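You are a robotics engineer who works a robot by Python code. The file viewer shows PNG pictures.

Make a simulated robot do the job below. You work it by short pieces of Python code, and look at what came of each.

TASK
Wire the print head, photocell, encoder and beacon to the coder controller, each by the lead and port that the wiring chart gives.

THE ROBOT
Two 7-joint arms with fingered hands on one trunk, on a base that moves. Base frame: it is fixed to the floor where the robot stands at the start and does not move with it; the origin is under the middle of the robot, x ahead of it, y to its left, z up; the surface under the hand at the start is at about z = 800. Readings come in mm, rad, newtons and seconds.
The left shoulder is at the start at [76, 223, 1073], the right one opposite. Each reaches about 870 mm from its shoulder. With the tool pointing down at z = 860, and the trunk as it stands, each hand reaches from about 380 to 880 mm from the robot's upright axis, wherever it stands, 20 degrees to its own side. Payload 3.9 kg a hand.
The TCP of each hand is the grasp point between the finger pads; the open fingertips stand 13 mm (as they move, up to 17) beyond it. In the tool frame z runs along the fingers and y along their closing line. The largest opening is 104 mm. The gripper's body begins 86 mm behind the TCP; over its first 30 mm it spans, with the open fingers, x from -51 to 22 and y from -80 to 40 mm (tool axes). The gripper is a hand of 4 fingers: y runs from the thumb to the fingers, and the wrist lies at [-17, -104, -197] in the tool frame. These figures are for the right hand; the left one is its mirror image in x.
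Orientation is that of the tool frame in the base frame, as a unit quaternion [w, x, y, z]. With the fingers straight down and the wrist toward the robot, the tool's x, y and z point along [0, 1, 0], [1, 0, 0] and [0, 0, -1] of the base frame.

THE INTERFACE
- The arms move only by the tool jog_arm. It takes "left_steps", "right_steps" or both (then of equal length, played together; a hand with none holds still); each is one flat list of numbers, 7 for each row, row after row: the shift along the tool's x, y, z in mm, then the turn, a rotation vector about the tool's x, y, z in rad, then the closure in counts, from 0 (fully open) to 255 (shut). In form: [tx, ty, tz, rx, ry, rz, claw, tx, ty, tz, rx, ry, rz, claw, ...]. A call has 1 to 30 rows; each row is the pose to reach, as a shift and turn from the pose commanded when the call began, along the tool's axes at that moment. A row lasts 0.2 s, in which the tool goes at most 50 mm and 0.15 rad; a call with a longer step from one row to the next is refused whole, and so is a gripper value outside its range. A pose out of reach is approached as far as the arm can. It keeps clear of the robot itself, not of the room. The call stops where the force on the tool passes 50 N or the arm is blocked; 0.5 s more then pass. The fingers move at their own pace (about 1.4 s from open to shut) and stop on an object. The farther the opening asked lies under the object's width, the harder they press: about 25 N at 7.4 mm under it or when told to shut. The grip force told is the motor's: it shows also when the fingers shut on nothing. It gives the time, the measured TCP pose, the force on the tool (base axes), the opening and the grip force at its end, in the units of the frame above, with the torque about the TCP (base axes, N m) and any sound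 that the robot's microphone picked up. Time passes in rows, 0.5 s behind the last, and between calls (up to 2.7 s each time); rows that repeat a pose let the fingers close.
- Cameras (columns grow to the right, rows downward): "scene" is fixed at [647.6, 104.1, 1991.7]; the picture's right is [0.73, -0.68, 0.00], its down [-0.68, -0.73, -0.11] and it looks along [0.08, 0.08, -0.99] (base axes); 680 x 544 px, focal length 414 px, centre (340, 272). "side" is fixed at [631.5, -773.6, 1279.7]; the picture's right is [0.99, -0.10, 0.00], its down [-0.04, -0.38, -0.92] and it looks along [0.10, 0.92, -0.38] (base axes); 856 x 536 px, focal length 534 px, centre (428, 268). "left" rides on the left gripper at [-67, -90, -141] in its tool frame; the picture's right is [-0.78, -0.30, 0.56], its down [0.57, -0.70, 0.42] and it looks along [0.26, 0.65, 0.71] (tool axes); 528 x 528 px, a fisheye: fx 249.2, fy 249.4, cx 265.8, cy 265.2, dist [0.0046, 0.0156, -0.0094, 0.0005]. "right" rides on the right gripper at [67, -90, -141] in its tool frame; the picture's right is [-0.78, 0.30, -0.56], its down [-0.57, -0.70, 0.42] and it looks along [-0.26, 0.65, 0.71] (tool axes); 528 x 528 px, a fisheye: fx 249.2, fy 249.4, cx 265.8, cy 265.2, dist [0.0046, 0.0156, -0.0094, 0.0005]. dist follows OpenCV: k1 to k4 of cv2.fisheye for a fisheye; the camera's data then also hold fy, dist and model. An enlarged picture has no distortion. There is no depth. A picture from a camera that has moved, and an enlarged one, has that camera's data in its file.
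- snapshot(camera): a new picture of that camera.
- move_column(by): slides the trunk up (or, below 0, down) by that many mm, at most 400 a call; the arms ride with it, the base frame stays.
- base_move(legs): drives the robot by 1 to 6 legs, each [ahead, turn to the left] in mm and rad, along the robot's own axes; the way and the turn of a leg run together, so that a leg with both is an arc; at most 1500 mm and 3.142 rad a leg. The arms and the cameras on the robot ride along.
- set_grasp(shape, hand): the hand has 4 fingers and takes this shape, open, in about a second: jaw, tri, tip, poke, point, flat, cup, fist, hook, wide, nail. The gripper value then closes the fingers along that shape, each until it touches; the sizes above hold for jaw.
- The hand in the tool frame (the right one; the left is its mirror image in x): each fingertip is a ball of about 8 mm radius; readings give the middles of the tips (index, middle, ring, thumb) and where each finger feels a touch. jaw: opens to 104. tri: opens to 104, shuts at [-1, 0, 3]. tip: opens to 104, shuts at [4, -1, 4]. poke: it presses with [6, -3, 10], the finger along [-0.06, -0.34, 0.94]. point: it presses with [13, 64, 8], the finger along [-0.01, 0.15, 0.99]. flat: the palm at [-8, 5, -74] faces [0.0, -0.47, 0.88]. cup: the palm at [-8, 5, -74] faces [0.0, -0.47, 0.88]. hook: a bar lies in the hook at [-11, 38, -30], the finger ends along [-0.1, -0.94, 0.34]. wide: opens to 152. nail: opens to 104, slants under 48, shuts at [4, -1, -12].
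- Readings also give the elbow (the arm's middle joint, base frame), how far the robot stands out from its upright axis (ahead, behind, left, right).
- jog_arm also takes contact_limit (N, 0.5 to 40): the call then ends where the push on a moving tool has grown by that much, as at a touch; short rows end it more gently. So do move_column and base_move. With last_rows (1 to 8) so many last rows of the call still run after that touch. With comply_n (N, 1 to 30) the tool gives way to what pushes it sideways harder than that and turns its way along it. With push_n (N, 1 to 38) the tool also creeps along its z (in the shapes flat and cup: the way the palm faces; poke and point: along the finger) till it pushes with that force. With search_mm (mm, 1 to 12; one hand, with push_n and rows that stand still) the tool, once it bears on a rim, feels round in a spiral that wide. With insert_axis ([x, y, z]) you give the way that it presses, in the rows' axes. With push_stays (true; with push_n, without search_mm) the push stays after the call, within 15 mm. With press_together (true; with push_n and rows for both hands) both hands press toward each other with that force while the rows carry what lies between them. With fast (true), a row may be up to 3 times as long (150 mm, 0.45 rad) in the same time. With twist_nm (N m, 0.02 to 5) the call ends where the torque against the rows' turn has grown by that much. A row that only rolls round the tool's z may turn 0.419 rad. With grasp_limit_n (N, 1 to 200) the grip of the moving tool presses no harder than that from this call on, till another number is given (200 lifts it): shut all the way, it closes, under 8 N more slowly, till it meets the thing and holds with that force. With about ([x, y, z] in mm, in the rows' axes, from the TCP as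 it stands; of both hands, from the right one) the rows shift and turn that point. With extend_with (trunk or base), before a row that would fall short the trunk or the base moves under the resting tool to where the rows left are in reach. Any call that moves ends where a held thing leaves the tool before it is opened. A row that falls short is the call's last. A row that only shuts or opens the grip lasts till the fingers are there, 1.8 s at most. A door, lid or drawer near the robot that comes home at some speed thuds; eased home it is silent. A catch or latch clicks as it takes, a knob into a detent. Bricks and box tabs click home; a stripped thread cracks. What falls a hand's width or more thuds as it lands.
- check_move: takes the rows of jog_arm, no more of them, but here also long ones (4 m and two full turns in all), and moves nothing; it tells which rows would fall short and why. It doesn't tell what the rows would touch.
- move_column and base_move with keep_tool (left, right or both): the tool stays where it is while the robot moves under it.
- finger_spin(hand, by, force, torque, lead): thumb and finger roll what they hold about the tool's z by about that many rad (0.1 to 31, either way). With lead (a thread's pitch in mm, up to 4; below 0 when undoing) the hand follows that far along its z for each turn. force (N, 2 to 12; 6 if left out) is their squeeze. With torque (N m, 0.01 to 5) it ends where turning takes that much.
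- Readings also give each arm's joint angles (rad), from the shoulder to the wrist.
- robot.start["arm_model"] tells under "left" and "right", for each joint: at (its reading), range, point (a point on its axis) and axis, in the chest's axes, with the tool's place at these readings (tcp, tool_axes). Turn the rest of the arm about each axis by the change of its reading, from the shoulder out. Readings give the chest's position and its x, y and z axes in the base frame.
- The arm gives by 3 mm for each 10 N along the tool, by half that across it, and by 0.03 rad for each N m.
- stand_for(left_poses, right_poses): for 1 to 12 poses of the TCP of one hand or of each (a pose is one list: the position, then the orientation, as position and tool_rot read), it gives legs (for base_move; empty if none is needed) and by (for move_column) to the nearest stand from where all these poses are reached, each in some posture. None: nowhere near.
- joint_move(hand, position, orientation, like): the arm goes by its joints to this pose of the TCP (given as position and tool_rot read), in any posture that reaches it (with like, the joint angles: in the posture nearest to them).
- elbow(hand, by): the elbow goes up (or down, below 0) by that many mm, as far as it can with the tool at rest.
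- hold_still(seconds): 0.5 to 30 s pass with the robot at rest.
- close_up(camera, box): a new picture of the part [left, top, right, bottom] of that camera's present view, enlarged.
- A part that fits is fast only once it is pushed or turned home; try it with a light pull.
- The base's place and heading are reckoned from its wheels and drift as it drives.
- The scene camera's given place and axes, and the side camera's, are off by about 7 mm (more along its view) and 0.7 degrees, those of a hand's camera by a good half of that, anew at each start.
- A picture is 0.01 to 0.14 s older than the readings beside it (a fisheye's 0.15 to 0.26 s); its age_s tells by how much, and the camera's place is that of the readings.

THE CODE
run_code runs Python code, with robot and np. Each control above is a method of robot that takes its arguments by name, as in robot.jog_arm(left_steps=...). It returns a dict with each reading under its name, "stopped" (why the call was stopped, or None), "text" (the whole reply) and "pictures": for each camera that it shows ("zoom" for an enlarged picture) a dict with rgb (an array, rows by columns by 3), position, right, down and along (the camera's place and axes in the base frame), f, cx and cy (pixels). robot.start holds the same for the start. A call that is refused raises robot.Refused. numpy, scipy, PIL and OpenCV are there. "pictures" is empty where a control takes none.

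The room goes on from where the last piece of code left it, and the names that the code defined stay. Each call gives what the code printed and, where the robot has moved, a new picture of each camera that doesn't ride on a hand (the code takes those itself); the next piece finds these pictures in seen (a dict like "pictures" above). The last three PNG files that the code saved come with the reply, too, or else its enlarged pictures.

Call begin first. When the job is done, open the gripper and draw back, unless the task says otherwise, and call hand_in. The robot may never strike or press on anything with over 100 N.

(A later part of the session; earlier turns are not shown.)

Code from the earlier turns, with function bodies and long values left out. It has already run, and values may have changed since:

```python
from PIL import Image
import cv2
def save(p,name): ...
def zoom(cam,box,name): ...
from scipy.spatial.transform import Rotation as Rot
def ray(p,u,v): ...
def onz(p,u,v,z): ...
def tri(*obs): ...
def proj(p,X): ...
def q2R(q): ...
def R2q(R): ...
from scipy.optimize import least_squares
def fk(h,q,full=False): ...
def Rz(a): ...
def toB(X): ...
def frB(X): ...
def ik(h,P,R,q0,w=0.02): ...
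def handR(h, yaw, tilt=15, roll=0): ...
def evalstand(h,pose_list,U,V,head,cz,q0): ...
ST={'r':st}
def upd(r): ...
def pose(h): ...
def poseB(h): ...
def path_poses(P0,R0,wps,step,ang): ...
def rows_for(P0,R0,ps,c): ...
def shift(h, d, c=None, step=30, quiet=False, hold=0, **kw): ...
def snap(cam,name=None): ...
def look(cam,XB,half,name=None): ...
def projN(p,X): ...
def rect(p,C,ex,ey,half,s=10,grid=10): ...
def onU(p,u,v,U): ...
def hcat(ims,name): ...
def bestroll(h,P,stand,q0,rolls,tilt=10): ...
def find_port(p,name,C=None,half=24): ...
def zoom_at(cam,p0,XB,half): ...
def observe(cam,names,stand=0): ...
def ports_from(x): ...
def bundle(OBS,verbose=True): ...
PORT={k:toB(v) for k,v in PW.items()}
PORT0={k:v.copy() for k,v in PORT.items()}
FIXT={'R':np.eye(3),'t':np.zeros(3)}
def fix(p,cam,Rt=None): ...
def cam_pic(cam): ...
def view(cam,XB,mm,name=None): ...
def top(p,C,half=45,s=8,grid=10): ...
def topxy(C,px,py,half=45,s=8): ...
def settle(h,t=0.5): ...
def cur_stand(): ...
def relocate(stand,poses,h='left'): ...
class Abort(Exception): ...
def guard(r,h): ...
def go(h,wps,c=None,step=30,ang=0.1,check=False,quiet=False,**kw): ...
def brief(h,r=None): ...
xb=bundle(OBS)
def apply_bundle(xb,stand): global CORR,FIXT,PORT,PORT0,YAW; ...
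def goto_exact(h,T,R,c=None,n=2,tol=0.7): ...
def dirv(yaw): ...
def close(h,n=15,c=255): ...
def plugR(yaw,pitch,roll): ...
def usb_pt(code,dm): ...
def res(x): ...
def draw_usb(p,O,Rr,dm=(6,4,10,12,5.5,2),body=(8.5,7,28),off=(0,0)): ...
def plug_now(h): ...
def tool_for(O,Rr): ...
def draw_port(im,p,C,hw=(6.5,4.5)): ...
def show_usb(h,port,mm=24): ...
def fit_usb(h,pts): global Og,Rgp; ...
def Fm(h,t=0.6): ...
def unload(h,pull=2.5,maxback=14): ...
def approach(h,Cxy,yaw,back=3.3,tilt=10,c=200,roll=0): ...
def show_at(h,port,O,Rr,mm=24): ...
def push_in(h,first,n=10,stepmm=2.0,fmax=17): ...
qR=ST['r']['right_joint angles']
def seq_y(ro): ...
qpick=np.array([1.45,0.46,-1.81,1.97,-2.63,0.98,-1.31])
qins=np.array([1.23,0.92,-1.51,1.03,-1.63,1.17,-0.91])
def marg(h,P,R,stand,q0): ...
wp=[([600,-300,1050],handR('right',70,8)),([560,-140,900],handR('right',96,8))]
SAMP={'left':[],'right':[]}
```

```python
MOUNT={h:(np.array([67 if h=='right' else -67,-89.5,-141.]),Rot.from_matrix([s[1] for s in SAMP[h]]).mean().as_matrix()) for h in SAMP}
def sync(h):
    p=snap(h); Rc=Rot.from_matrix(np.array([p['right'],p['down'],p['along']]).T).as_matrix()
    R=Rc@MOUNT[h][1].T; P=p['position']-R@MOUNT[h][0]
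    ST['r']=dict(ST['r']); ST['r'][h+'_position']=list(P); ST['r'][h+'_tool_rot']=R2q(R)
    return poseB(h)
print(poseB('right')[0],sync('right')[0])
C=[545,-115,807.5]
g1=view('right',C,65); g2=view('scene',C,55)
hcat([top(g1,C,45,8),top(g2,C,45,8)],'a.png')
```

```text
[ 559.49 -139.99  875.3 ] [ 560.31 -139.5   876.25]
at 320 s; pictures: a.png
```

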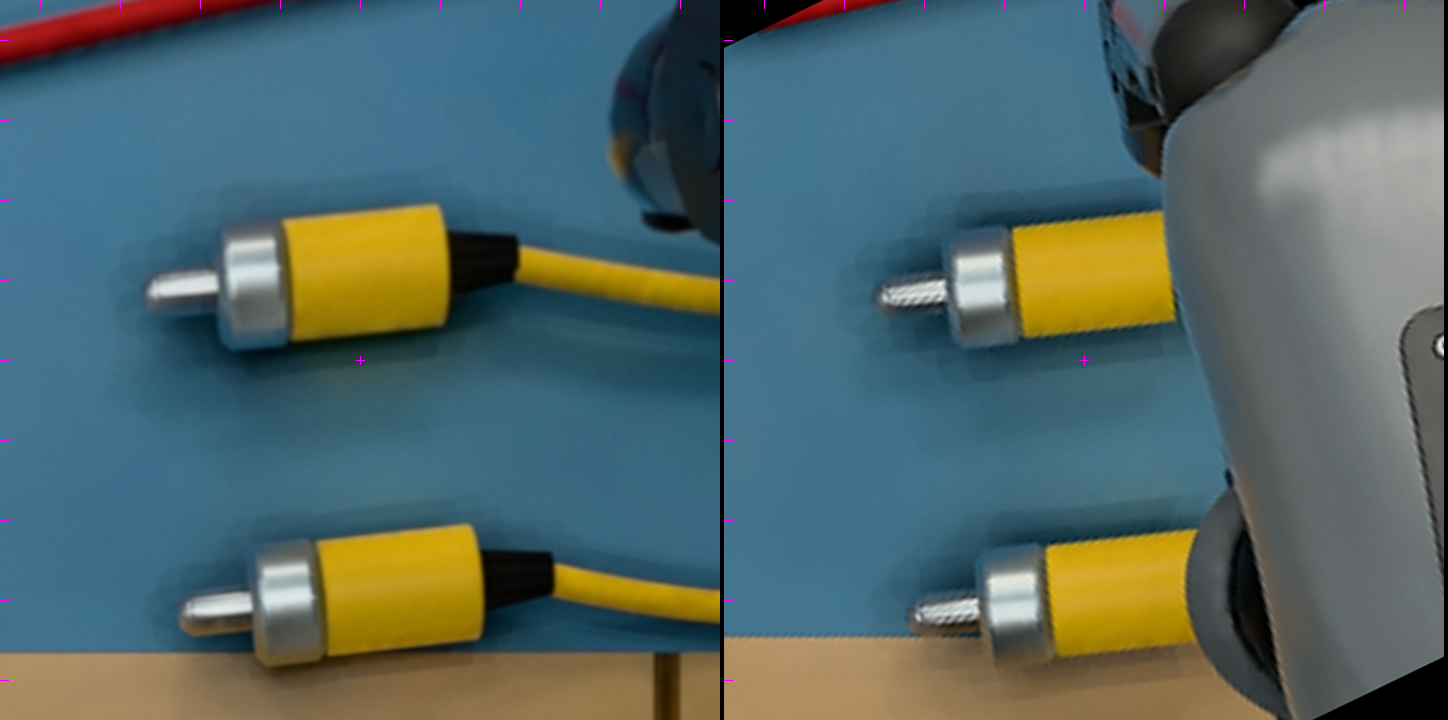

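```python
def approach(h,Cxy,yaw,back=3.0,tilt=8,c=200,roll=0):
    Rp=handR(h,yaw,tilt,roll); T=np.array([Cxy[0],Cxy[1],840.])-dirv(yaw)*back
    sync(h); go(h,[(T,Rp)],c=c,quiet=True,step=15)
    P,R=sync(h); T[2]=828; go(h,[(T,Rp)],quiet=True,step=4,contact_limit=3)
    P,R=sync(h); print('err',(P-T).round(1))
    r=shift(h,[T[0]-P[0],T[1]-P[1],0],quiet=True)
    r=shift(h,[0,0,-16],step=1,contact_limit=2); guard(r,h)
    P,R=sync(h); print('err',(P-T).round(1))
def tips_overlay(h,p):
    im=p['rgb'].copy(); P,R=pose(h)
    for t in ST['r'][h+'_fingertips']:
        X=P+R@np.array(t); uv=proj(p,X); rr=8*p['f']/((X-p['position'])@p['along'])
        cv2.circle(im,tuple(int(x) for x in uv),int(rr),(255,0,255),1,cv2.LINE_AA)
    return im
approach('right',[555.4,-111.5],95.4)
v=view('right',[555,-112,810],35)
hcat([v['rgb'],tips_overlay('right',v)],'a.png')
v=view('side',[555,-112,815],30,'b.png')
print(ST['r']['right_fingertips'])
```

```text
err [-0.1  0.6  0.1]
right B [ 557.2 -115.4  814.9] F [-0.5 -0.7  1.8] gap 22.2 grip 0.1 q [ 1.15  0.56 -1.58  1.98 -2.68  1.06 -1.61] elb [ 406. -482. 1142.]
    ["stopped in row 16 (right hand): the force on the tool changed by as much as was asked; the commanded pose now lies on the row's line, as far along as the tool got", 'right_touch: [-, [-15.8, 16.2, 12.1], -, -]']
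err [  1.8  -0.  -13.3]
[[7.3, 19.0, 4.0], [-10.9, 18.9, 3.2], [-30.0, -6.5, -53.7], [-0.6, -20.1, 2.8]]
at 326 s; pictures: scene, side, a.png, b.png
```

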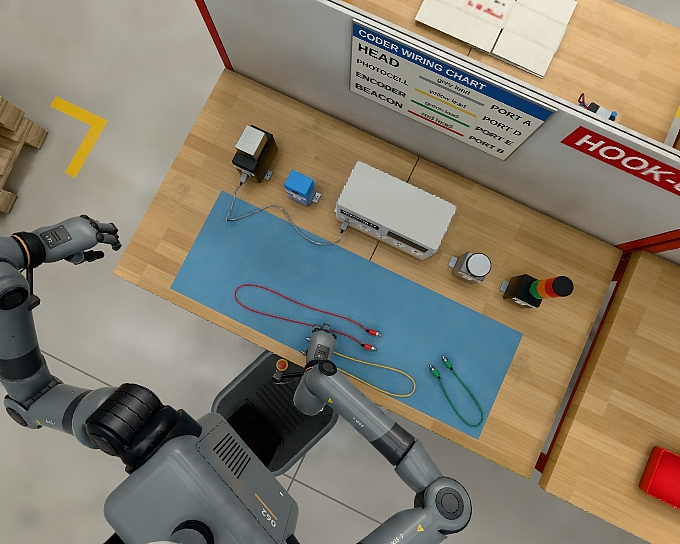

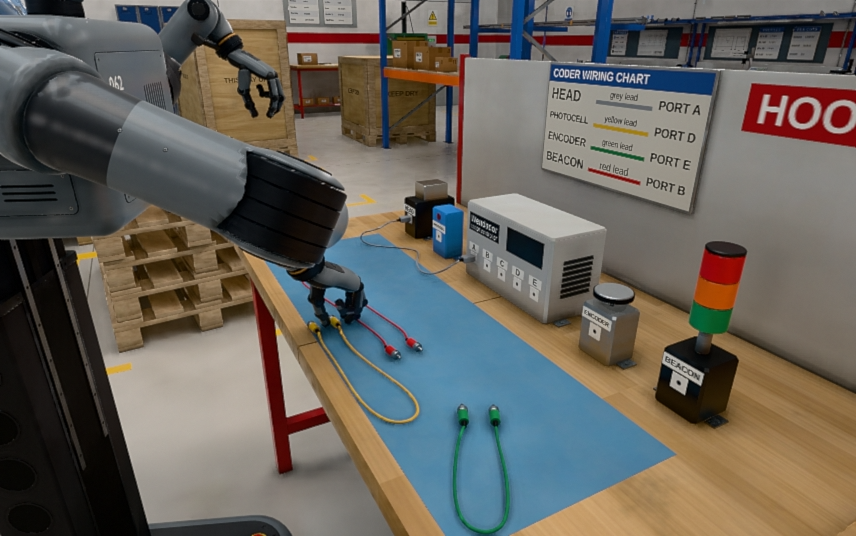

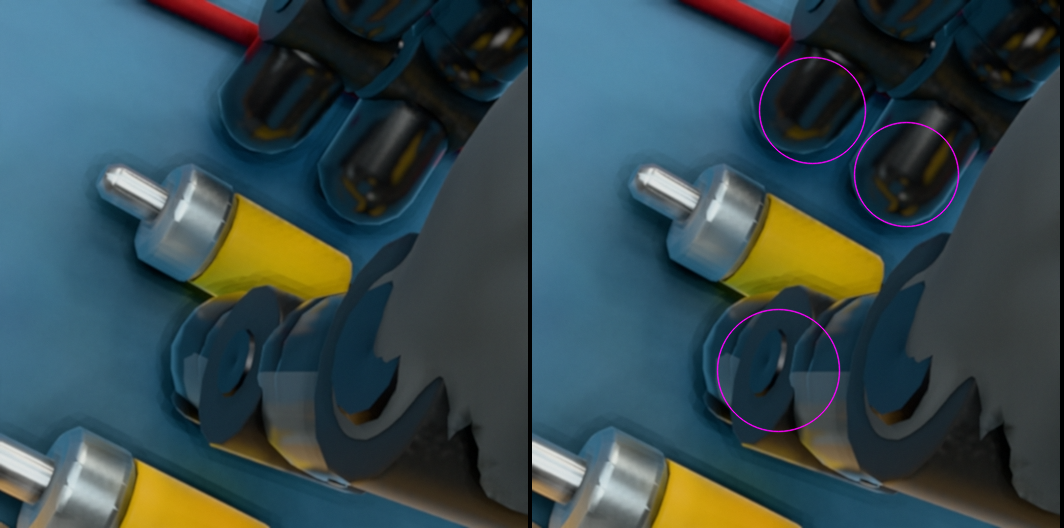

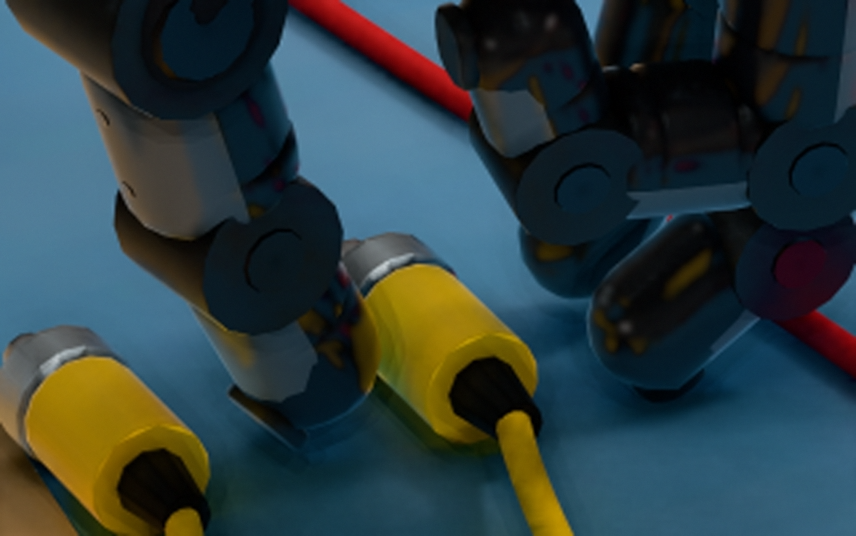

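```python
shift('right',[-1.8,0,0.3],quiet=True)
close('right',15)
P,R=sync('right'); v1=view('right',P,35)
r=shift('right',[0,0,30],step=5); print(r['right_fingertips'])
P,R=sync('right'); v2=view('right',P,35)
hcat([v1['rgb'],v2['rgb']],'a.png')
v=view('side',P,30,'b.png')
```

```text
right B [ 555.4 -116.4  816.1] F [ 0.4 -0.6  1. ] gap 9.2 grip 14.7 q [ 1.15  0.57 -1.58  1.99 -2.69  1.07 -1.6 ] elb [ 402. -485. 1140.]
    ['right_touch: [[7.6, 6.3, 6.0], [-11.3, 5.5, 4.6], -, [-0.9, -7.5, 5.4]]']
[[8.3, 11.4, 4.0], [-10.7, 10.8, 2.7], [-30.1, -6.9, -59.4], [0.0, -11.6, 2.0]]
right B [ 553.2 -116.   845. ] F [0.2 0.1 0.2] gap 8.5 grip 14.9 q [ 1.19  0.6  -1.54  2.05 -2.62  1.1  -1.62] elb [ 408. -490. 1158.]
    ['right_touch: [[7.9, 5.6, 5.5], [-11.0, 5.8, 5.2], -, [-0.9, -7.5, 4.4]]']
[[8.3, 11.4, 4.0], [-10.7, 10.8, 2.7], [-30.1, -5.2, -63.0], [0.0, -11.6, 2.0]]
at 330 s; pictures: scene, side, a.png, b.png
```

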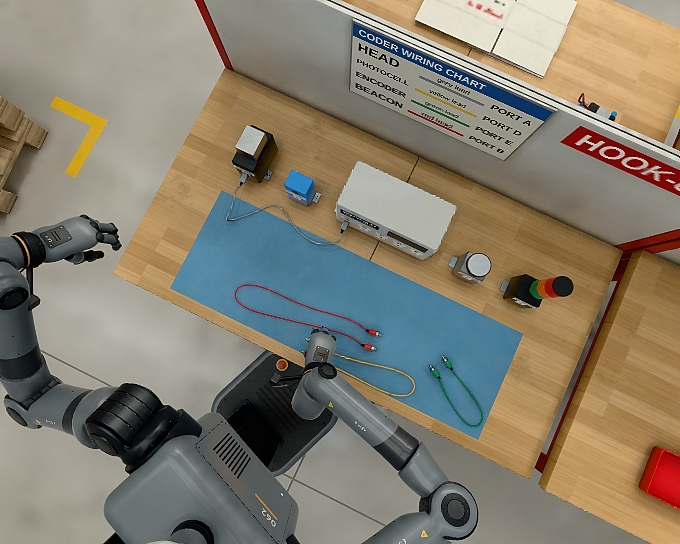

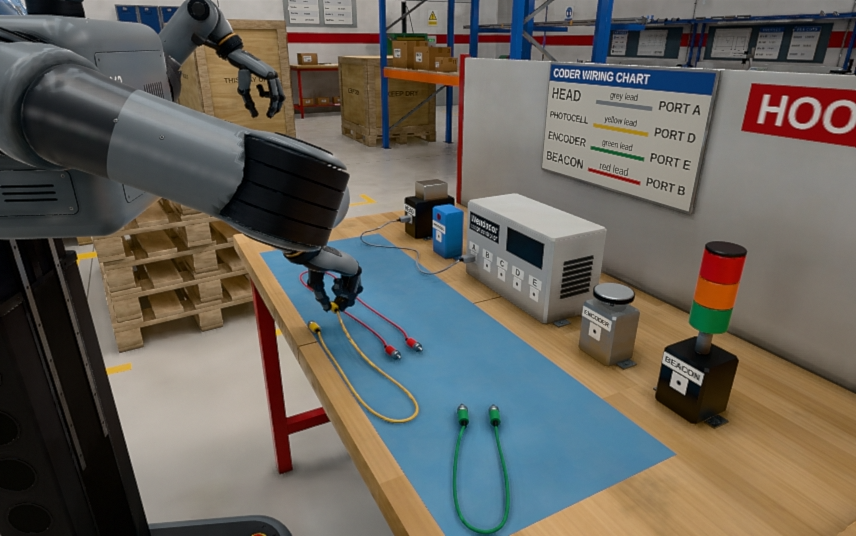

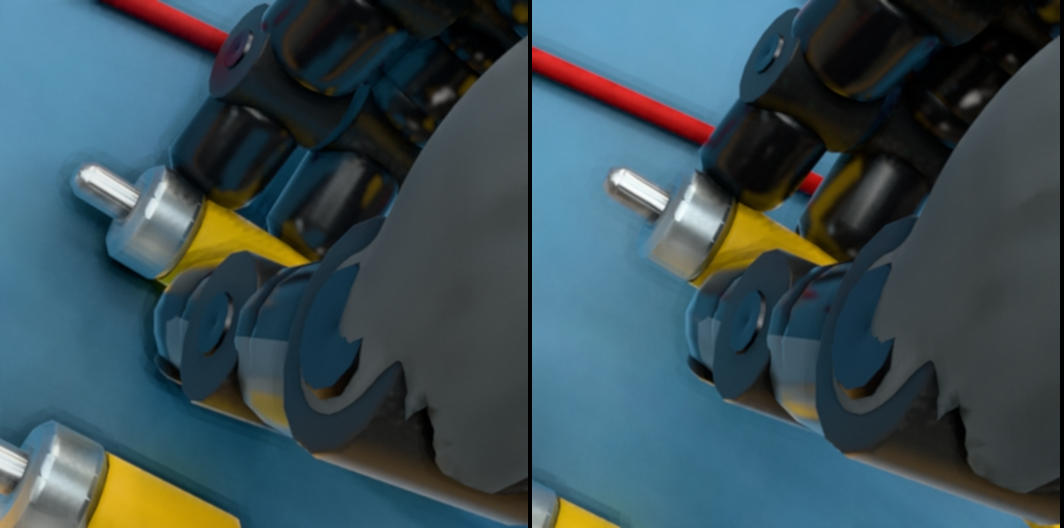

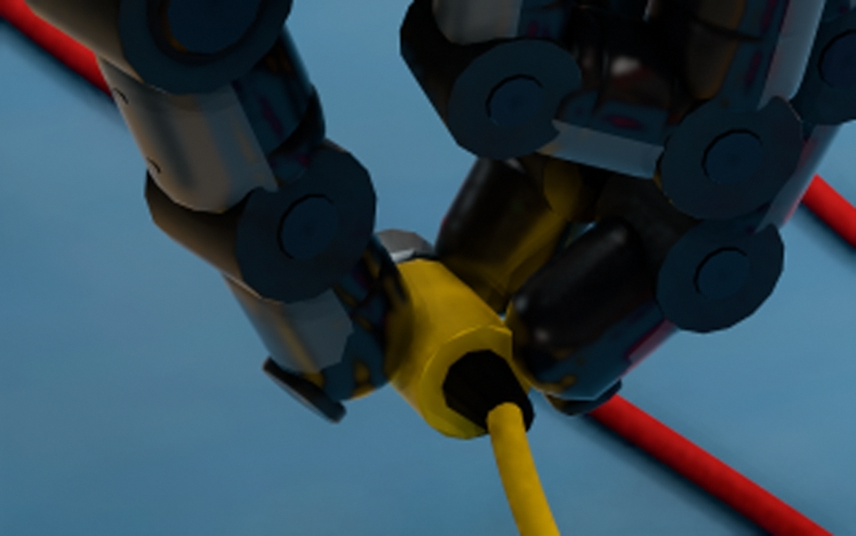

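```python
wp=[([590,-130,910],handR('right',90,8)),([680,-180,920],handR('right',50,8,10)),([740,-205,910],handR('right',15,8,20))]
if go('right',wp,check=True): go('right',wp,step=15,ang=0.08)
r=upd(robot.base_move(legs=[[0,np.radians(30)]],keep_tool='right')); guard(r,'right'); brief('right'); brief('left'); print(cur_stand())
```

```text
every row is in reach
right B [ 741.  -205.9  910.7] F [ 0.2 -0.3  0. ] gap 8.4 grip 15.2 q [ 1.26  0.35 -1.17  1.22 -2.19  1.57 -1.06] elb [ 449. -425. 1160.]
    ['right_touch: [[7.9, 6.2, 5.7], [-10.6, 6.5, 4.7], -, [-1.6, -6.7, 5.1]]']
right B [ 743.  -200.6  909.6] F [ 0.3  0.6 -0.1] gap 7.9 grip 15.3 q [ 0.95  1.14 -1.04  1.77 -2.06  1.58 -0.8 ] elb [ 523. -474. 1184.]
    ['right_touch: [[7.2, 5.1, 6.4], [-11.1, 5.5, 5.4], -, [-0.9, -6.6, 4.8]]']
left B [ 293.5  479.5 1129.7] F [ 0.8 -0.1 -0.9] gap 17.9 grip 0.1 q [-0.79  0.67  1.52  2.37  1.75 -1.75 -0.24] elb [   2.  300. 1090.]
(np.float64(189.8090050336451), np.float64(-76.11039093407476), np.float64(8.83371113382038), np.float64(1223.9))
at 341 s; pictures: scene, side
```

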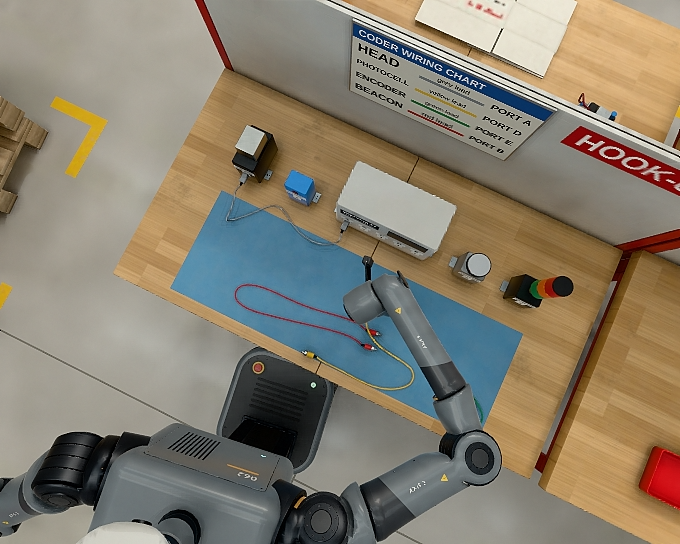

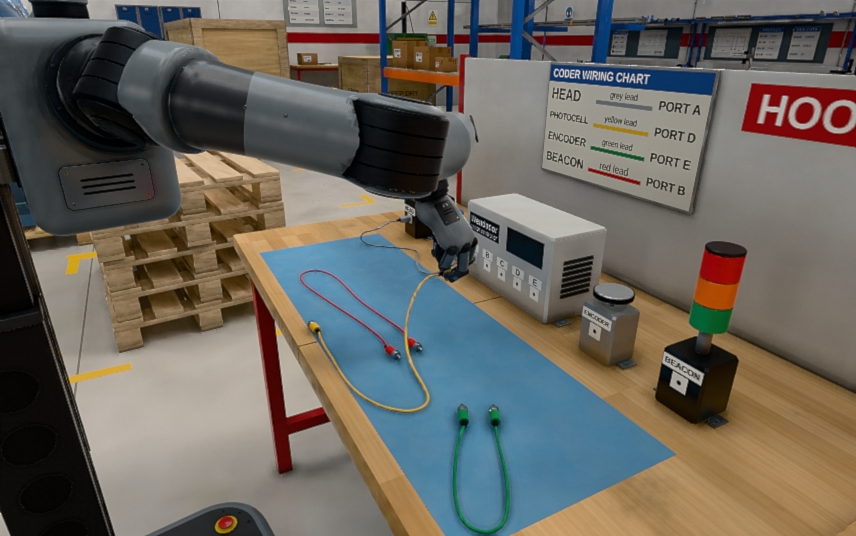

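```python
def reloc(obs):
    # obs: list of (name, origin, direction) in the present odometry frame, from corrected hand-camera pictures
    global PORT,FIXT,YAW
    def res(s):
        out=[]
        for nm,o,d in obs:
            X=PORT0[nm]; X=X+[s[0]+s[2]*X[1]/1000,s[1],0]
            out+=list(np.cross(frB(X)-o,d))
        return out+[s[2]*0.01]
    so=least_squares(res,np.zeros(3)); s=so.x; print('shift',s,'rms',np.sqrt(np.mean(so.fun**2)).round(2),'max',np.abs(so.fun).max().round(2))
    PORT={k:X+[s[0]+s[2]*X[1]/1000,s[1],0] for k,X in PORT0.items()}
    Rr=Rot.from_rotvec([0,0,-s[2]/1000]).as_matrix(); c0=np.array([xb[0],0,0])
    FIXT={'R':Rr,'t':frB(c0+[s[0],s[1],0]-Rr@c0)}; YAW=-np.degrees((s[2]+xb[1])/1000)
def sight(cam,names,ims):
    p0=cam_pic(cam); out=[]
    for nm in names:
        d=toB(p0['position'])-PORT[nm]; dist=np.linalg.norm(d)
        if -d[0]/dist<0.25 or (frB(-d)@p0['along'])/dist<0.5: continue
        z=zoom_at(cam,p0,PORT[nm],max(14,p0['f']*36/dist))
        if z is None: continue
        z=fix(z,cam); uv,im=find_port(z,nm); ims.append(cv2.resize(im,(128,128),interpolation=cv2.INTER_AREA))
        if uv is not None: out.append((nm,)+ray(z,*uv))
    print([o[0] for o in out]); return out
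wp=[([560,350,1080],handR('left',-100,0,0)),([720,130,930],handR('left',-105,0,0))]
if go('left',wp,check=True): go('left',wp)
ims=[]; ob=sight('left',['photo','B','C','D','E'],ims)
wp=[([780,0,920],handR('left',-160,0,20))]
if go('left',wp,check=True): go('left',wp)
ob+=sight('left',['B','C','D','E','enc'],ims)
hcat(ims,'a.png'); reloc(ob)
snap('left','b.png')
```

```text
every row is in reach
left B [720.2 128.9 933.2] F [-0.2  0.6 -0.6] gap 17.9 grip 0.0 q [ 0.58  0.98 -0.82  2.11  0.67 -1.14  0.72] elb [ 347.  389. 1093.]
['photo', 'B', 'C', 'D', 'E']
every row is in reach
left B [781.2   0.4 918. ] F [-0.6 -0.9 -0.3] gap 17.9 grip 0.0 q [ 0.81  0.7  -0.84  1.6   1.66 -0.82 -0.74] elb [ 427.  324. 1086.]
['D', 'E', 'enc']
shift [ 1.92  1.33 -6.19] rms 0.49 max 1.24
at 349 s; pictures: scene, side, a.png, b.png
```

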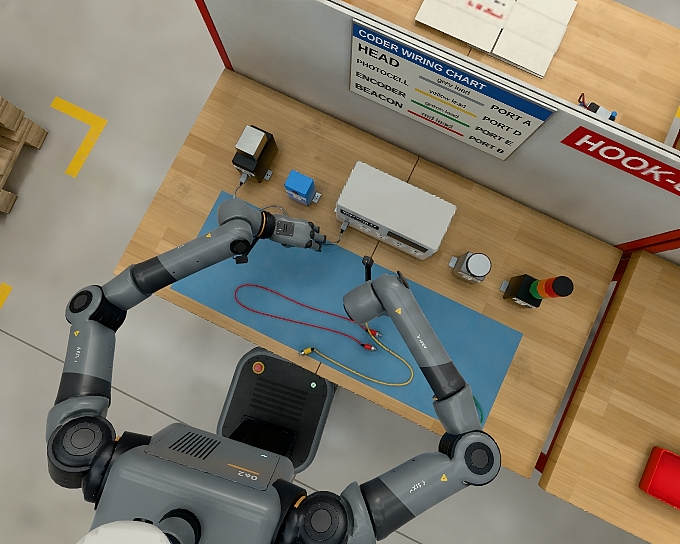

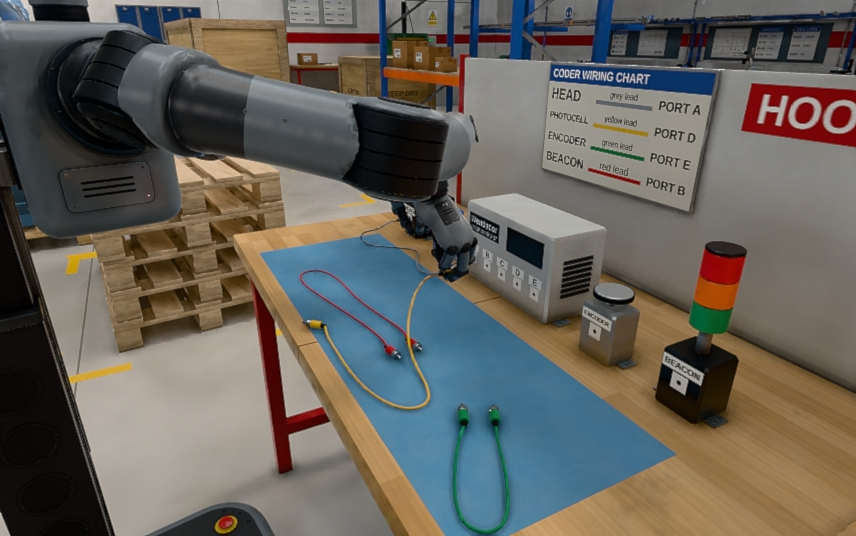

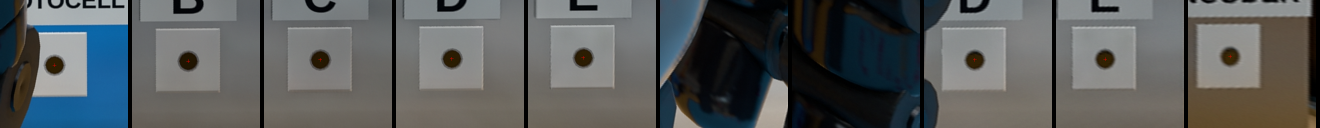

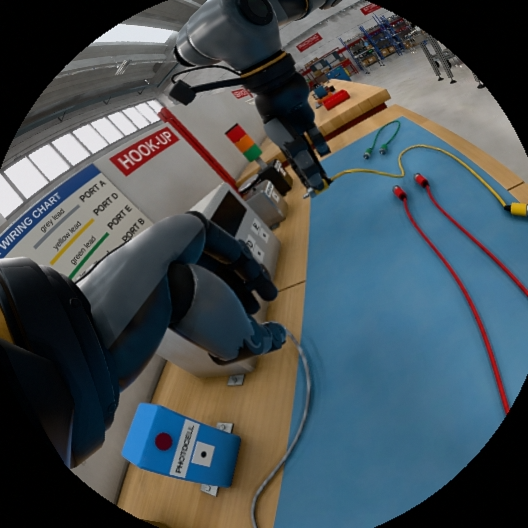

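```python
wp=[([785,10,915],handR('left',-150,0,20))]
if go('left',wp,check=True): go('left',wp)
wp=[([800,-207,890],handR('right',5,8,40)),([845,-210,858],handR('right',0,8,55))]
if go('right',wp,check=True): go('right',wp,step=12,ang=0.08)
def upscale(p,k):
    q=dict(p); q['rgb']=cv2.resize(p['rgb'],None,fx=k,fy=k,interpolation=cv2.INTER_CUBIC); q['f']=p['f']*k; q['cx']=(p['cx']+.5)*k-.5; q['cy']=(p['cy']+.5)*k-.5; return q
def crop(p,XB,n=480):
    u,v=proj(p,frB(XB)); H,W=p['rgb'].shape[:2]; x0=int(np.clip(u-n/2,0,max(0,W-n))); y0=int(np.clip(v-n/2,0,max(0,H-n)))
    q=dict(p); q['rgb']=p['rgb'][y0:y0+n,x0:x0+n].copy(); q['cx']=p['cx']-x0; q['cy']=p['cy']-y0; return q
def fine(cam,XB,ppm=9,n=480):
    p=view(cam,XB,n/ppm/2*1.1); s=p['f']/np.linalg.norm(frB(XB)-p['position'])
    return crop(upscale(p,ppm/s),XB,n)
P,R=sync('right'); N0=P+[14,3,-4]
vs=[fine(c,N0) for c in('right','left','scene')]
for p,n in zip(vs,'abc'): save(p,n+'.png')
```

```text
every row is in reach
left B [783.8   8.4 914.4] F [0.3 0.7 0.8] gap 17.9 grip 0.0 q [ 0.78  0.78 -0.91  1.72  1.44 -0.66 -0.43] elb [ 413.  342. 1086.]
every row is in reach
right B [ 843.8 -210.5  859.2] F [-0.5  0.1 -0.2] gap 7.4 grip 15.2 q [ 0.71  1.01 -0.83  1.21 -1.62  1.15 -1.15] elb [ 501. -470. 1119.]
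    ['right_touch: [[7.0, 5.0, 5.6], [-10.5, 5.7, 4.7], -, [-0.9, -7.1, 5.6]]']
at 353 s; pictures: scene, side, a.png, b.png, c.png
```

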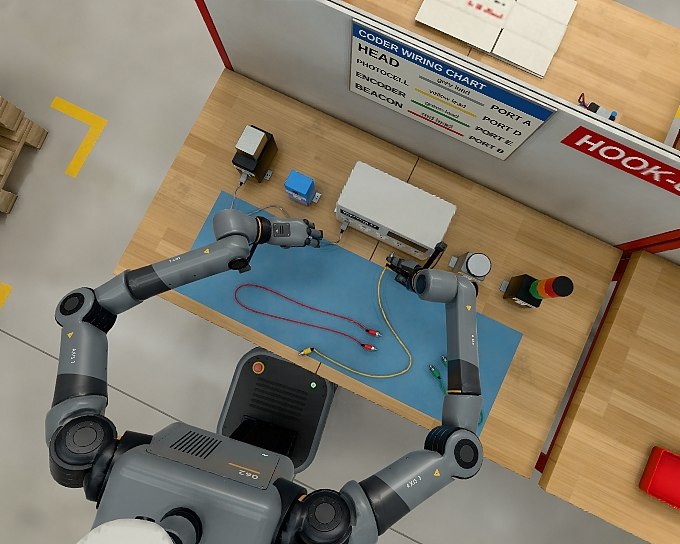

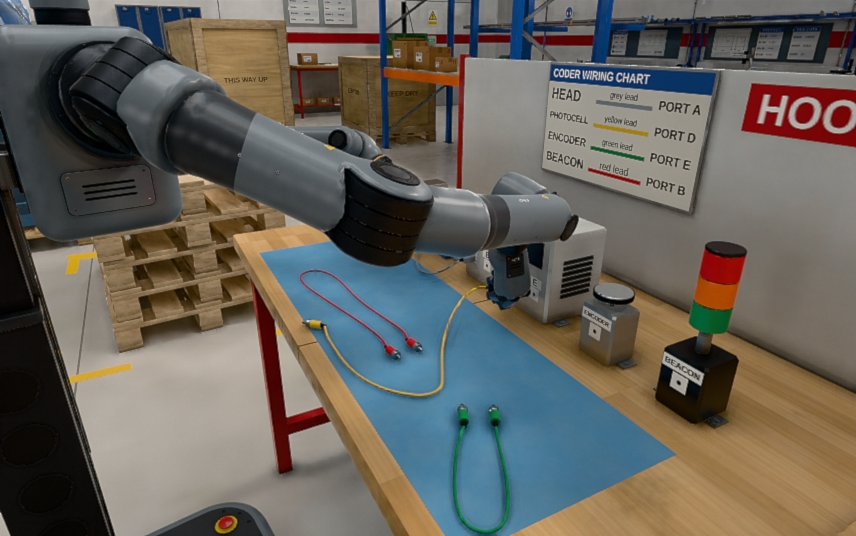

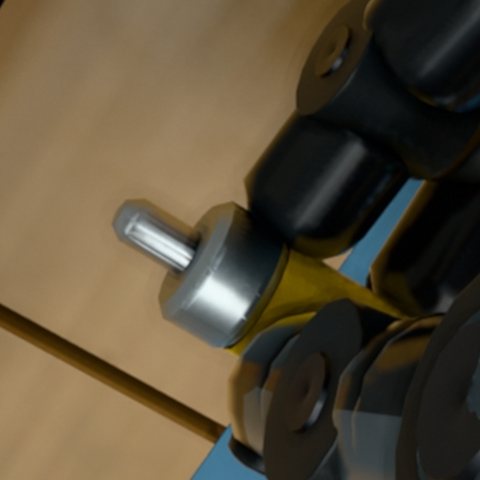

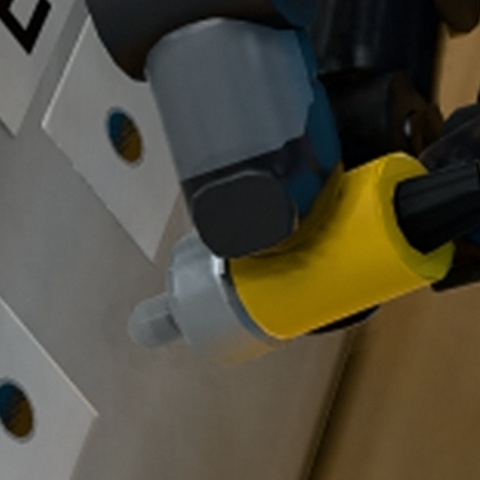

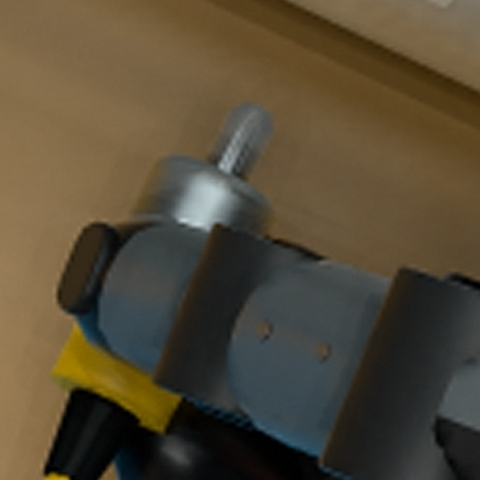

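```python
AX={'t':7.0,'b':0,'c':-8,'r':-28,'s':-37}
HOLD={}
def adir(yaw,pitch): return plugR(yaw,pitch,0)[:,0]
def fit_round(h,pts):
    P,R=poseB(h)
    def res(x):
        a=adir(x[3],x[4]); out=[]
        for i,(p,d) in enumerate(pts):
            off=x[5+2*i:7+2*i]; sc_=p['f']/np.linalg.norm(frB(x[:3])-p['position'])
            for c,uv in d.items():
                if c[0]=='x':
                    A=proj(p,frB(x[:3]))+off*sc_; B=proj(p,frB(x[:3]-10*a))+off*sc_; t=(B-A)/np.linalg.norm(B-A); w=np.array(uv)-A
                    out.append((t[0]*w[1]-t[1]*w[0])/sc_/0.25)
                else: out+=list(((proj(p,frB(x[:3]+a*AX[c]))-uv)/sc_+off)/0.25)
            out+=list(off/(0.8 if i==0 else 0.4))
        return out
    s=least_squares(res,np.r_[P+[17,0,-4],0,0,np.zeros(2*len(pts))]); x=s.x; print('fit',x,round(s.cost,1))
    HOLD[h]=(R.T@(x[:3]-P),R.T@adir(x[3],x[4])); print('in tool',HOLD[h]); return x
def draw_round(p,O,a,port=None):
    im=p['rgb'].copy(); w=np.cross([0,0,1],a); w/=np.linalg.norm(w); t=np.cross(a,w)
    def ring(C,r,col,w=w,t=t):
        pts=[np.round(proj(p,frB(C+r*(np.cos(k)*w+np.sin(k)*t)))*16) for k in np.linspace(0,2*np.pi,32)]
        cv2.polylines(im,[np.array(pts,np.int32)],True,col,1,cv2.LINE_AA,4)
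    for s_,r in((-0.5,7.1),(-8,7.1),(-28,7)): ring(O+a*s_,r,(255,0,255))
    X=frB(O+a*7); uv=proj(p,X); rr=2.4*p['f']/np.linalg.norm(X-p['position'])
    cv2.circle(im,tuple(int(round(k*16)) for k in uv),int(rr*16),(255,0,0),1,cv2.LINE_AA,4)
    if port is not None: ring(PORT[port],3.0,(0,255,0),np.array([0,1.,0]),np.array([0,0,1.]))
    return im
def aim_round(h,port,gap,**kw):
    P,R=poseB(h); Oh,ah=HOLD[h]; a=R@ah; n=dirv(YAW)
    ax=np.cross(a,n); dR=Rot.from_rotvec(ax/max(np.linalg.norm(ax),1e-9)*np.arcsin(np.linalg.norm(ax))).as_matrix()
    Rt=dR@R; Ot=PORT[port]-n*(9.4+gap); Tt=Ot-Rt@Oh
    print('camera at end',(Tt+n*(9.4+gap)+Rt@MOUNT[h][0]).round())
    assert go(h,[(Tt,Rt),(Tt+n*(22+gap),Rt)],check=True)
    go(h,[(Tt,Rt)],step=4,ang=0.04,contact_limit=4)
    return Ot,n
def check_round(h,port,Ot,cams,ppm=12):
    vs=[fine(c,Ot+[5,0,0],ppm) for c in cams]
    for p,nm in zip(vs,'abc'): hcat([p['rgb'],draw_round(p,Ot,dirv(YAW),port)],nm+'.png')
    return vs
x=fit_round('right',[(vs[0],dict(t=(134,222),b=(187,251),x=(202,262))),(vs[1],dict(t=(150,324),r=(419,216))),(vs[2],dict(t=(249,125),b=(224,171),r=(111,402)))])
Ot,n=aim_round('right','D',4)
vs=check_round('right','D',Ot,['left','scene'])
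```

```text
fit [ 864.48 -202.68  853.57   -0.49    1.22    1.28    1.11    0.09    0.18    0.33   -0.34] 9.5
in tool (array([17.96,  0.44, 12.6 ]), array([ 0.99, -0.01,  0.12]))
camera at end [ 929. -284. 1013.]
every row is in reach
right B [ 864.1 -214.7  854.9] F [ 0.2 -0.1 -0.3] gap 7.4 grip 14.8 q [ 0.77  0.95 -0.84  1.06 -1.6   1.19 -1.24] elb [ 520. -449. 1113.]
    ['right_touch: [[6.8, 4.9, 6.0], [-11.8, 5.0, 5.2], -, [-1.3, -7.3, 4.7]]']
at 355 s; pictures: scene, side, a.png, b.png
```

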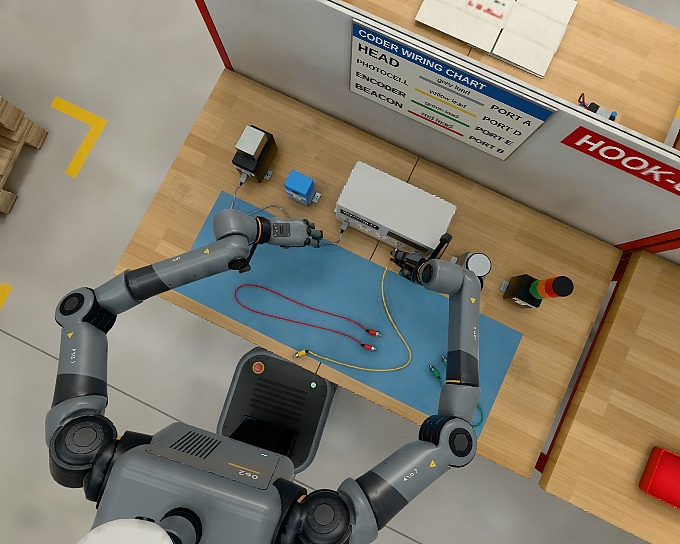

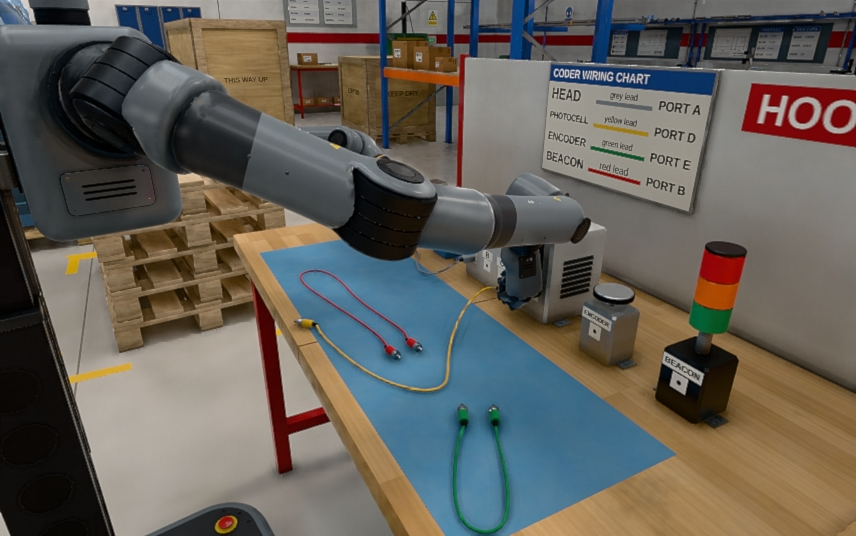

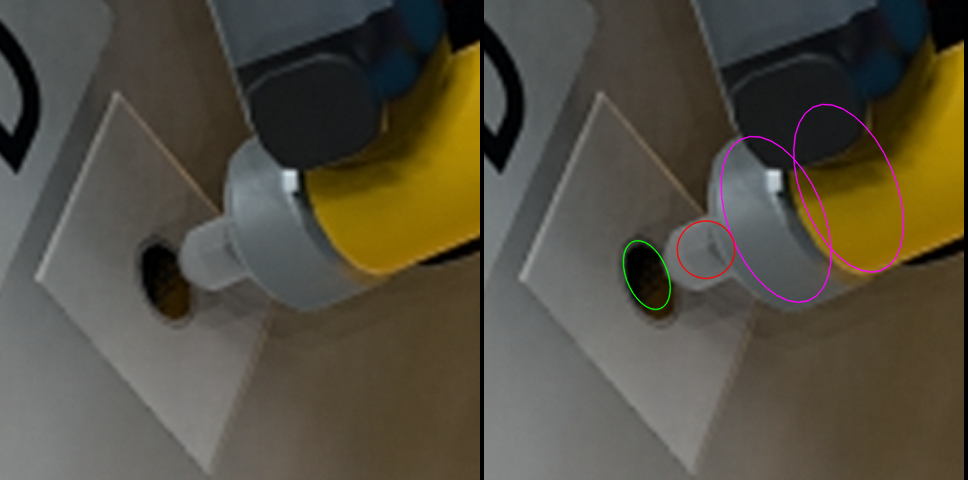

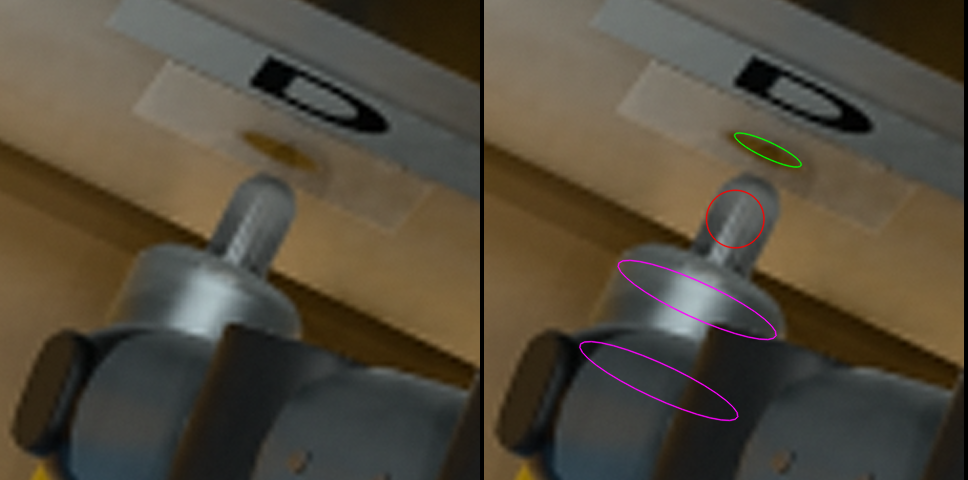

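```python
C=[505,-110,807]
g=view('scene',C,75); hcat([top(g,C,60,6)],'a.png')
v=view('side',C,50,'b.png')
r=upd(robot.hold_still(seconds=3))
g=view('scene',C,75); hcat([top(g,C,60,6)],'c.png')
```

```text
at 358 s; pictures: scene, side, a.png, b.png, c.png
```

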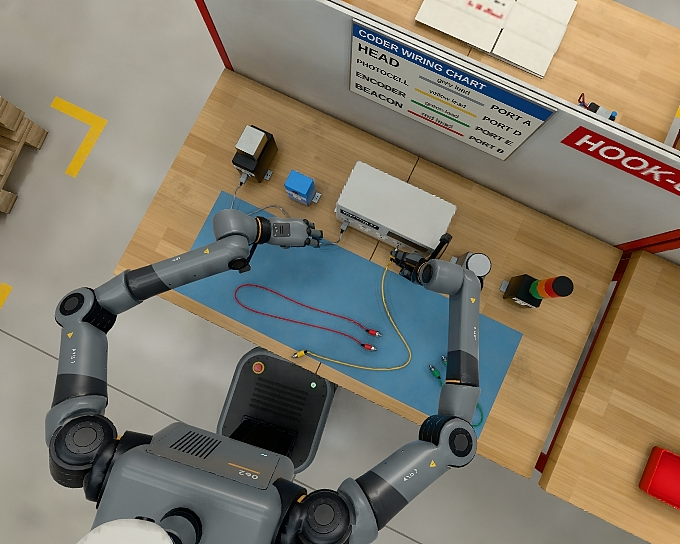

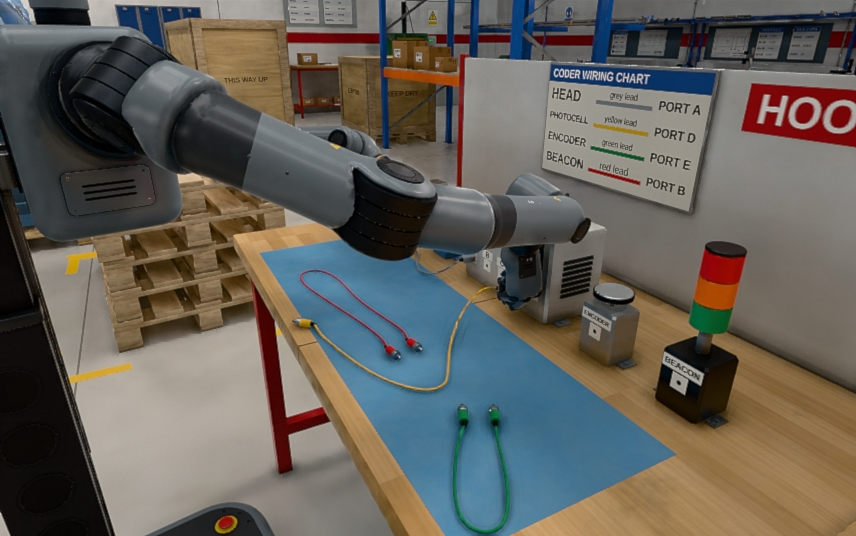

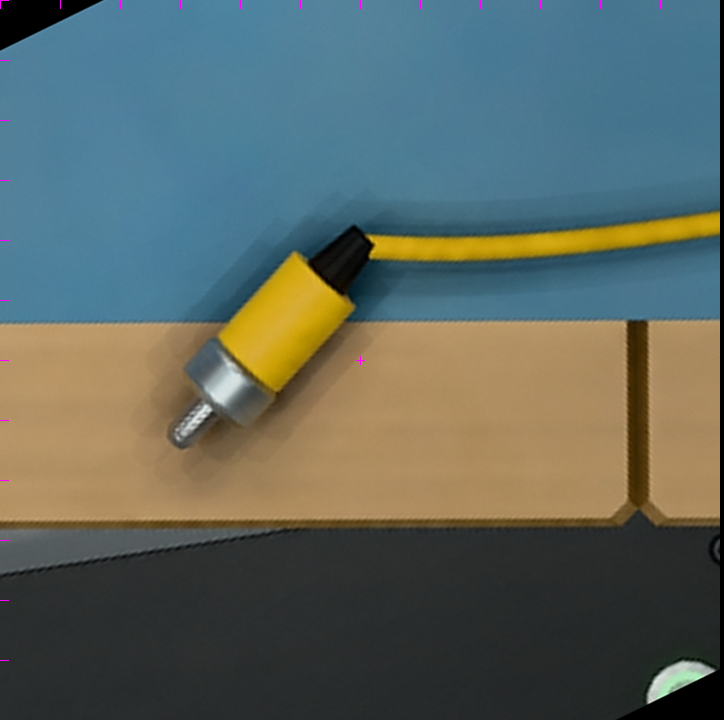

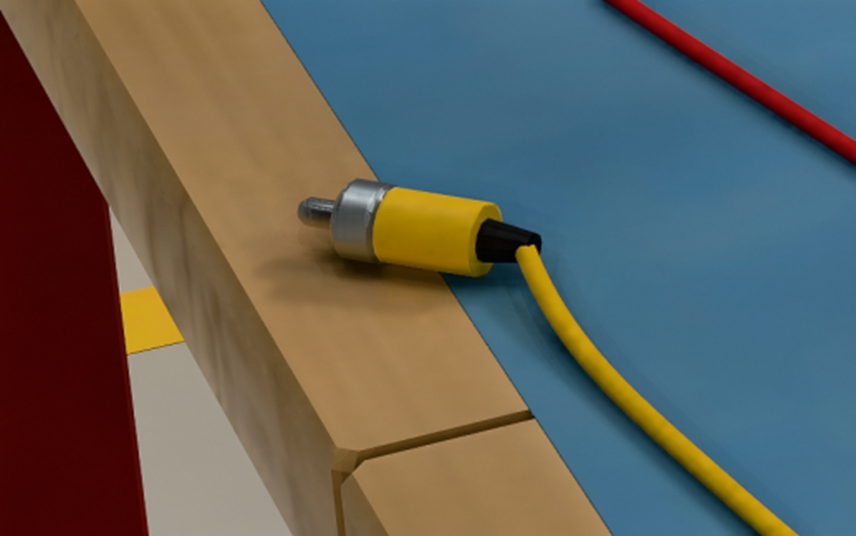

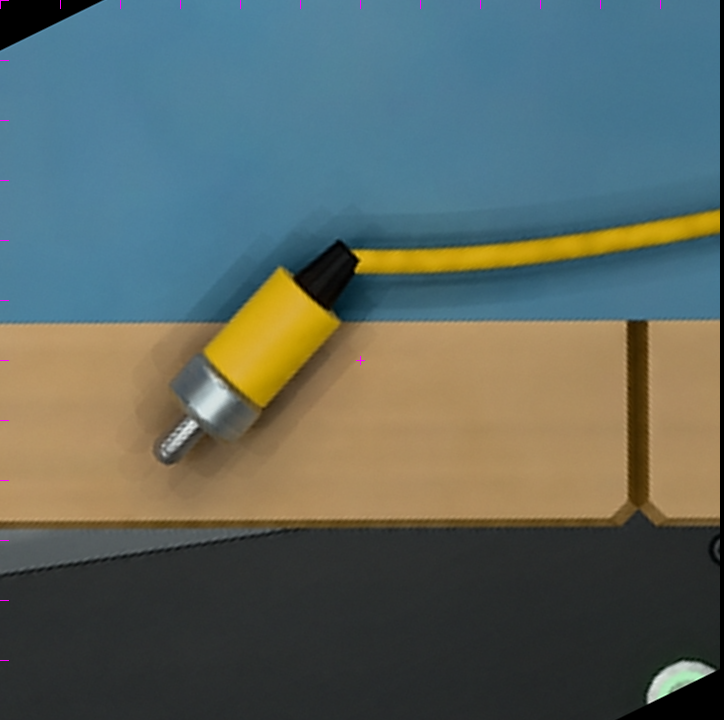

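```python
def find_round(p,C,col,half=45,s=6,hint=None):
    im=top(p,C,half,s,0); hsv=cv2.cvtColor(im,cv2.COLOR_RGB2HSV); Hh,Ss,Vv=[hsv[...,i].astype(int) for i in range(3)]
    if col=='yellow': m=(Hh>=18)&(Hh<=34)&(Ss>185)&(Vv>70)
    elif col=='green': m=(Hh>=55)&(Hh<=85)&(Ss>140)&(Vv>35)
    else: m=((Hh<=6)|(Hh>=172))&(Ss>150)&(Vv>45)
    k=cv2.getStructuringElement(cv2.MORPH_ELLIPSE,(int(5.5*s)|1,)*2)
    m0=cv2.morphologyEx(m.astype(np.uint8),cv2.MORPH_CLOSE,np.ones((5,5),np.uint8)); m=cv2.morphologyEx(m0,cv2.MORPH_OPEN,k)
    cs,_=cv2.findContours(m,cv2.RETR_EXTERNAL,cv2.CHAIN_APPROX_NONE); cs=[c for c in cs if cv2.contourArea(c)>150*s*s]
    c=min(cs,key=lambda c:np.linalg.norm(c[:,0].mean(0)-half*s))
    box=cv2.boxPoints(cv2.minAreaRect(c)); cen=box.mean(0); e1,e2=box[1]-box[0],box[2]-box[1]
    cand=[np.array([-e[1],-e[0],0])/np.linalg.norm(e)*sg for e in(e1,e2) for sg in(1,-1)]
    a=max(cand,key=lambda d:d@dirv(hint)); yaw=np.degrees(np.arctan2(a[1],a[0])); yaw=hint+(yaw-hint+180)%360-180
    X=topxy(C,*cen,half,s); dc=toB(p['position'])-X; sl=(dc@a)/np.linalg.norm(dc-(dc@a)*a)
    X=X+a*(4+3.5*sl)
    cv2.polylines(im,[box.astype(np.int32)],True,(255,0,255),1)
    cv2.drawMarker(im,(int((C[1]-X[1]+half)*s),int((C[0]-X[0]+half)*s)),(255,0,0),cv2.MARKER_CROSS,14,1)
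    print('plug',X.round(1),round(yaw,1),'size',round(np.linalg.norm(e1)/s,1),round(np.linalg.norm(e2)/s,1))
    return X,yaw,im
X,yw,im=find_round(g,[505,-95,807],'yellow',hint=-223); Image.fromarray(im).save('a.png')
sq=[([600,-50,900],handR('left',-190,8)),(X+[20,-15,73],handR('left',yw,8)),(X+[-8,8,8],handR('left',yw,8)),([600,-20,900],handR('left',-180,8)),([700,50,920],handR('left',-90,8,-20)),([800,100,900],handR('left',-20,8,-45)),([885,105,853],handR('left',0,8,-55))]
for o in evalstand('left',sq,*cur_stand(),ST['r']['left_joint angles']): print('  ',o[0],'%.0f %.2f %.2f'%o[1:4],o[4].round())
go('left',sq[:3],check=True)
```

```text
plug [505.6 -92.6 807. ] -222.7 size 20.1 14.0
   [ 0.99  0.75 -1.13  1.95  1.69 -1.13 -0.64] 0 0.00 0.57 [ 451.  327. 1123.]
   [ 1.15  0.52 -1.32  1.88  1.82 -1.25 -0.98] 0 0.00 0.63 [ 496.  260. 1132.]
   [ 1.    0.56 -1.39  1.91  1.68 -1.2  -1.02] 0 0.00 0.60 [ 470.  278. 1095.]
   [ 0.89  0.87 -1.07  2.05  1.6  -1.08 -0.5 ] 0 0.00 0.46 [ 420.  356. 1119.]
   [ 1.18  0.96 -1.35  2.    1.12 -1.16  1.27] 0 0.00 0.51 [ 444.  360. 1191.]
   [ 1.21  0.82 -1.3   1.46  1.53 -1.23  2.02] 0 0.00 0.78 [ 471.  328. 1183.]
   [ 1.12  0.45 -1.04  0.83  1.46 -1.21  1.98] 0 0.00 0.79 [ 499.  245. 1126.]
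every row is in reach
at 358 s; pictures: scene, side, a.png
```

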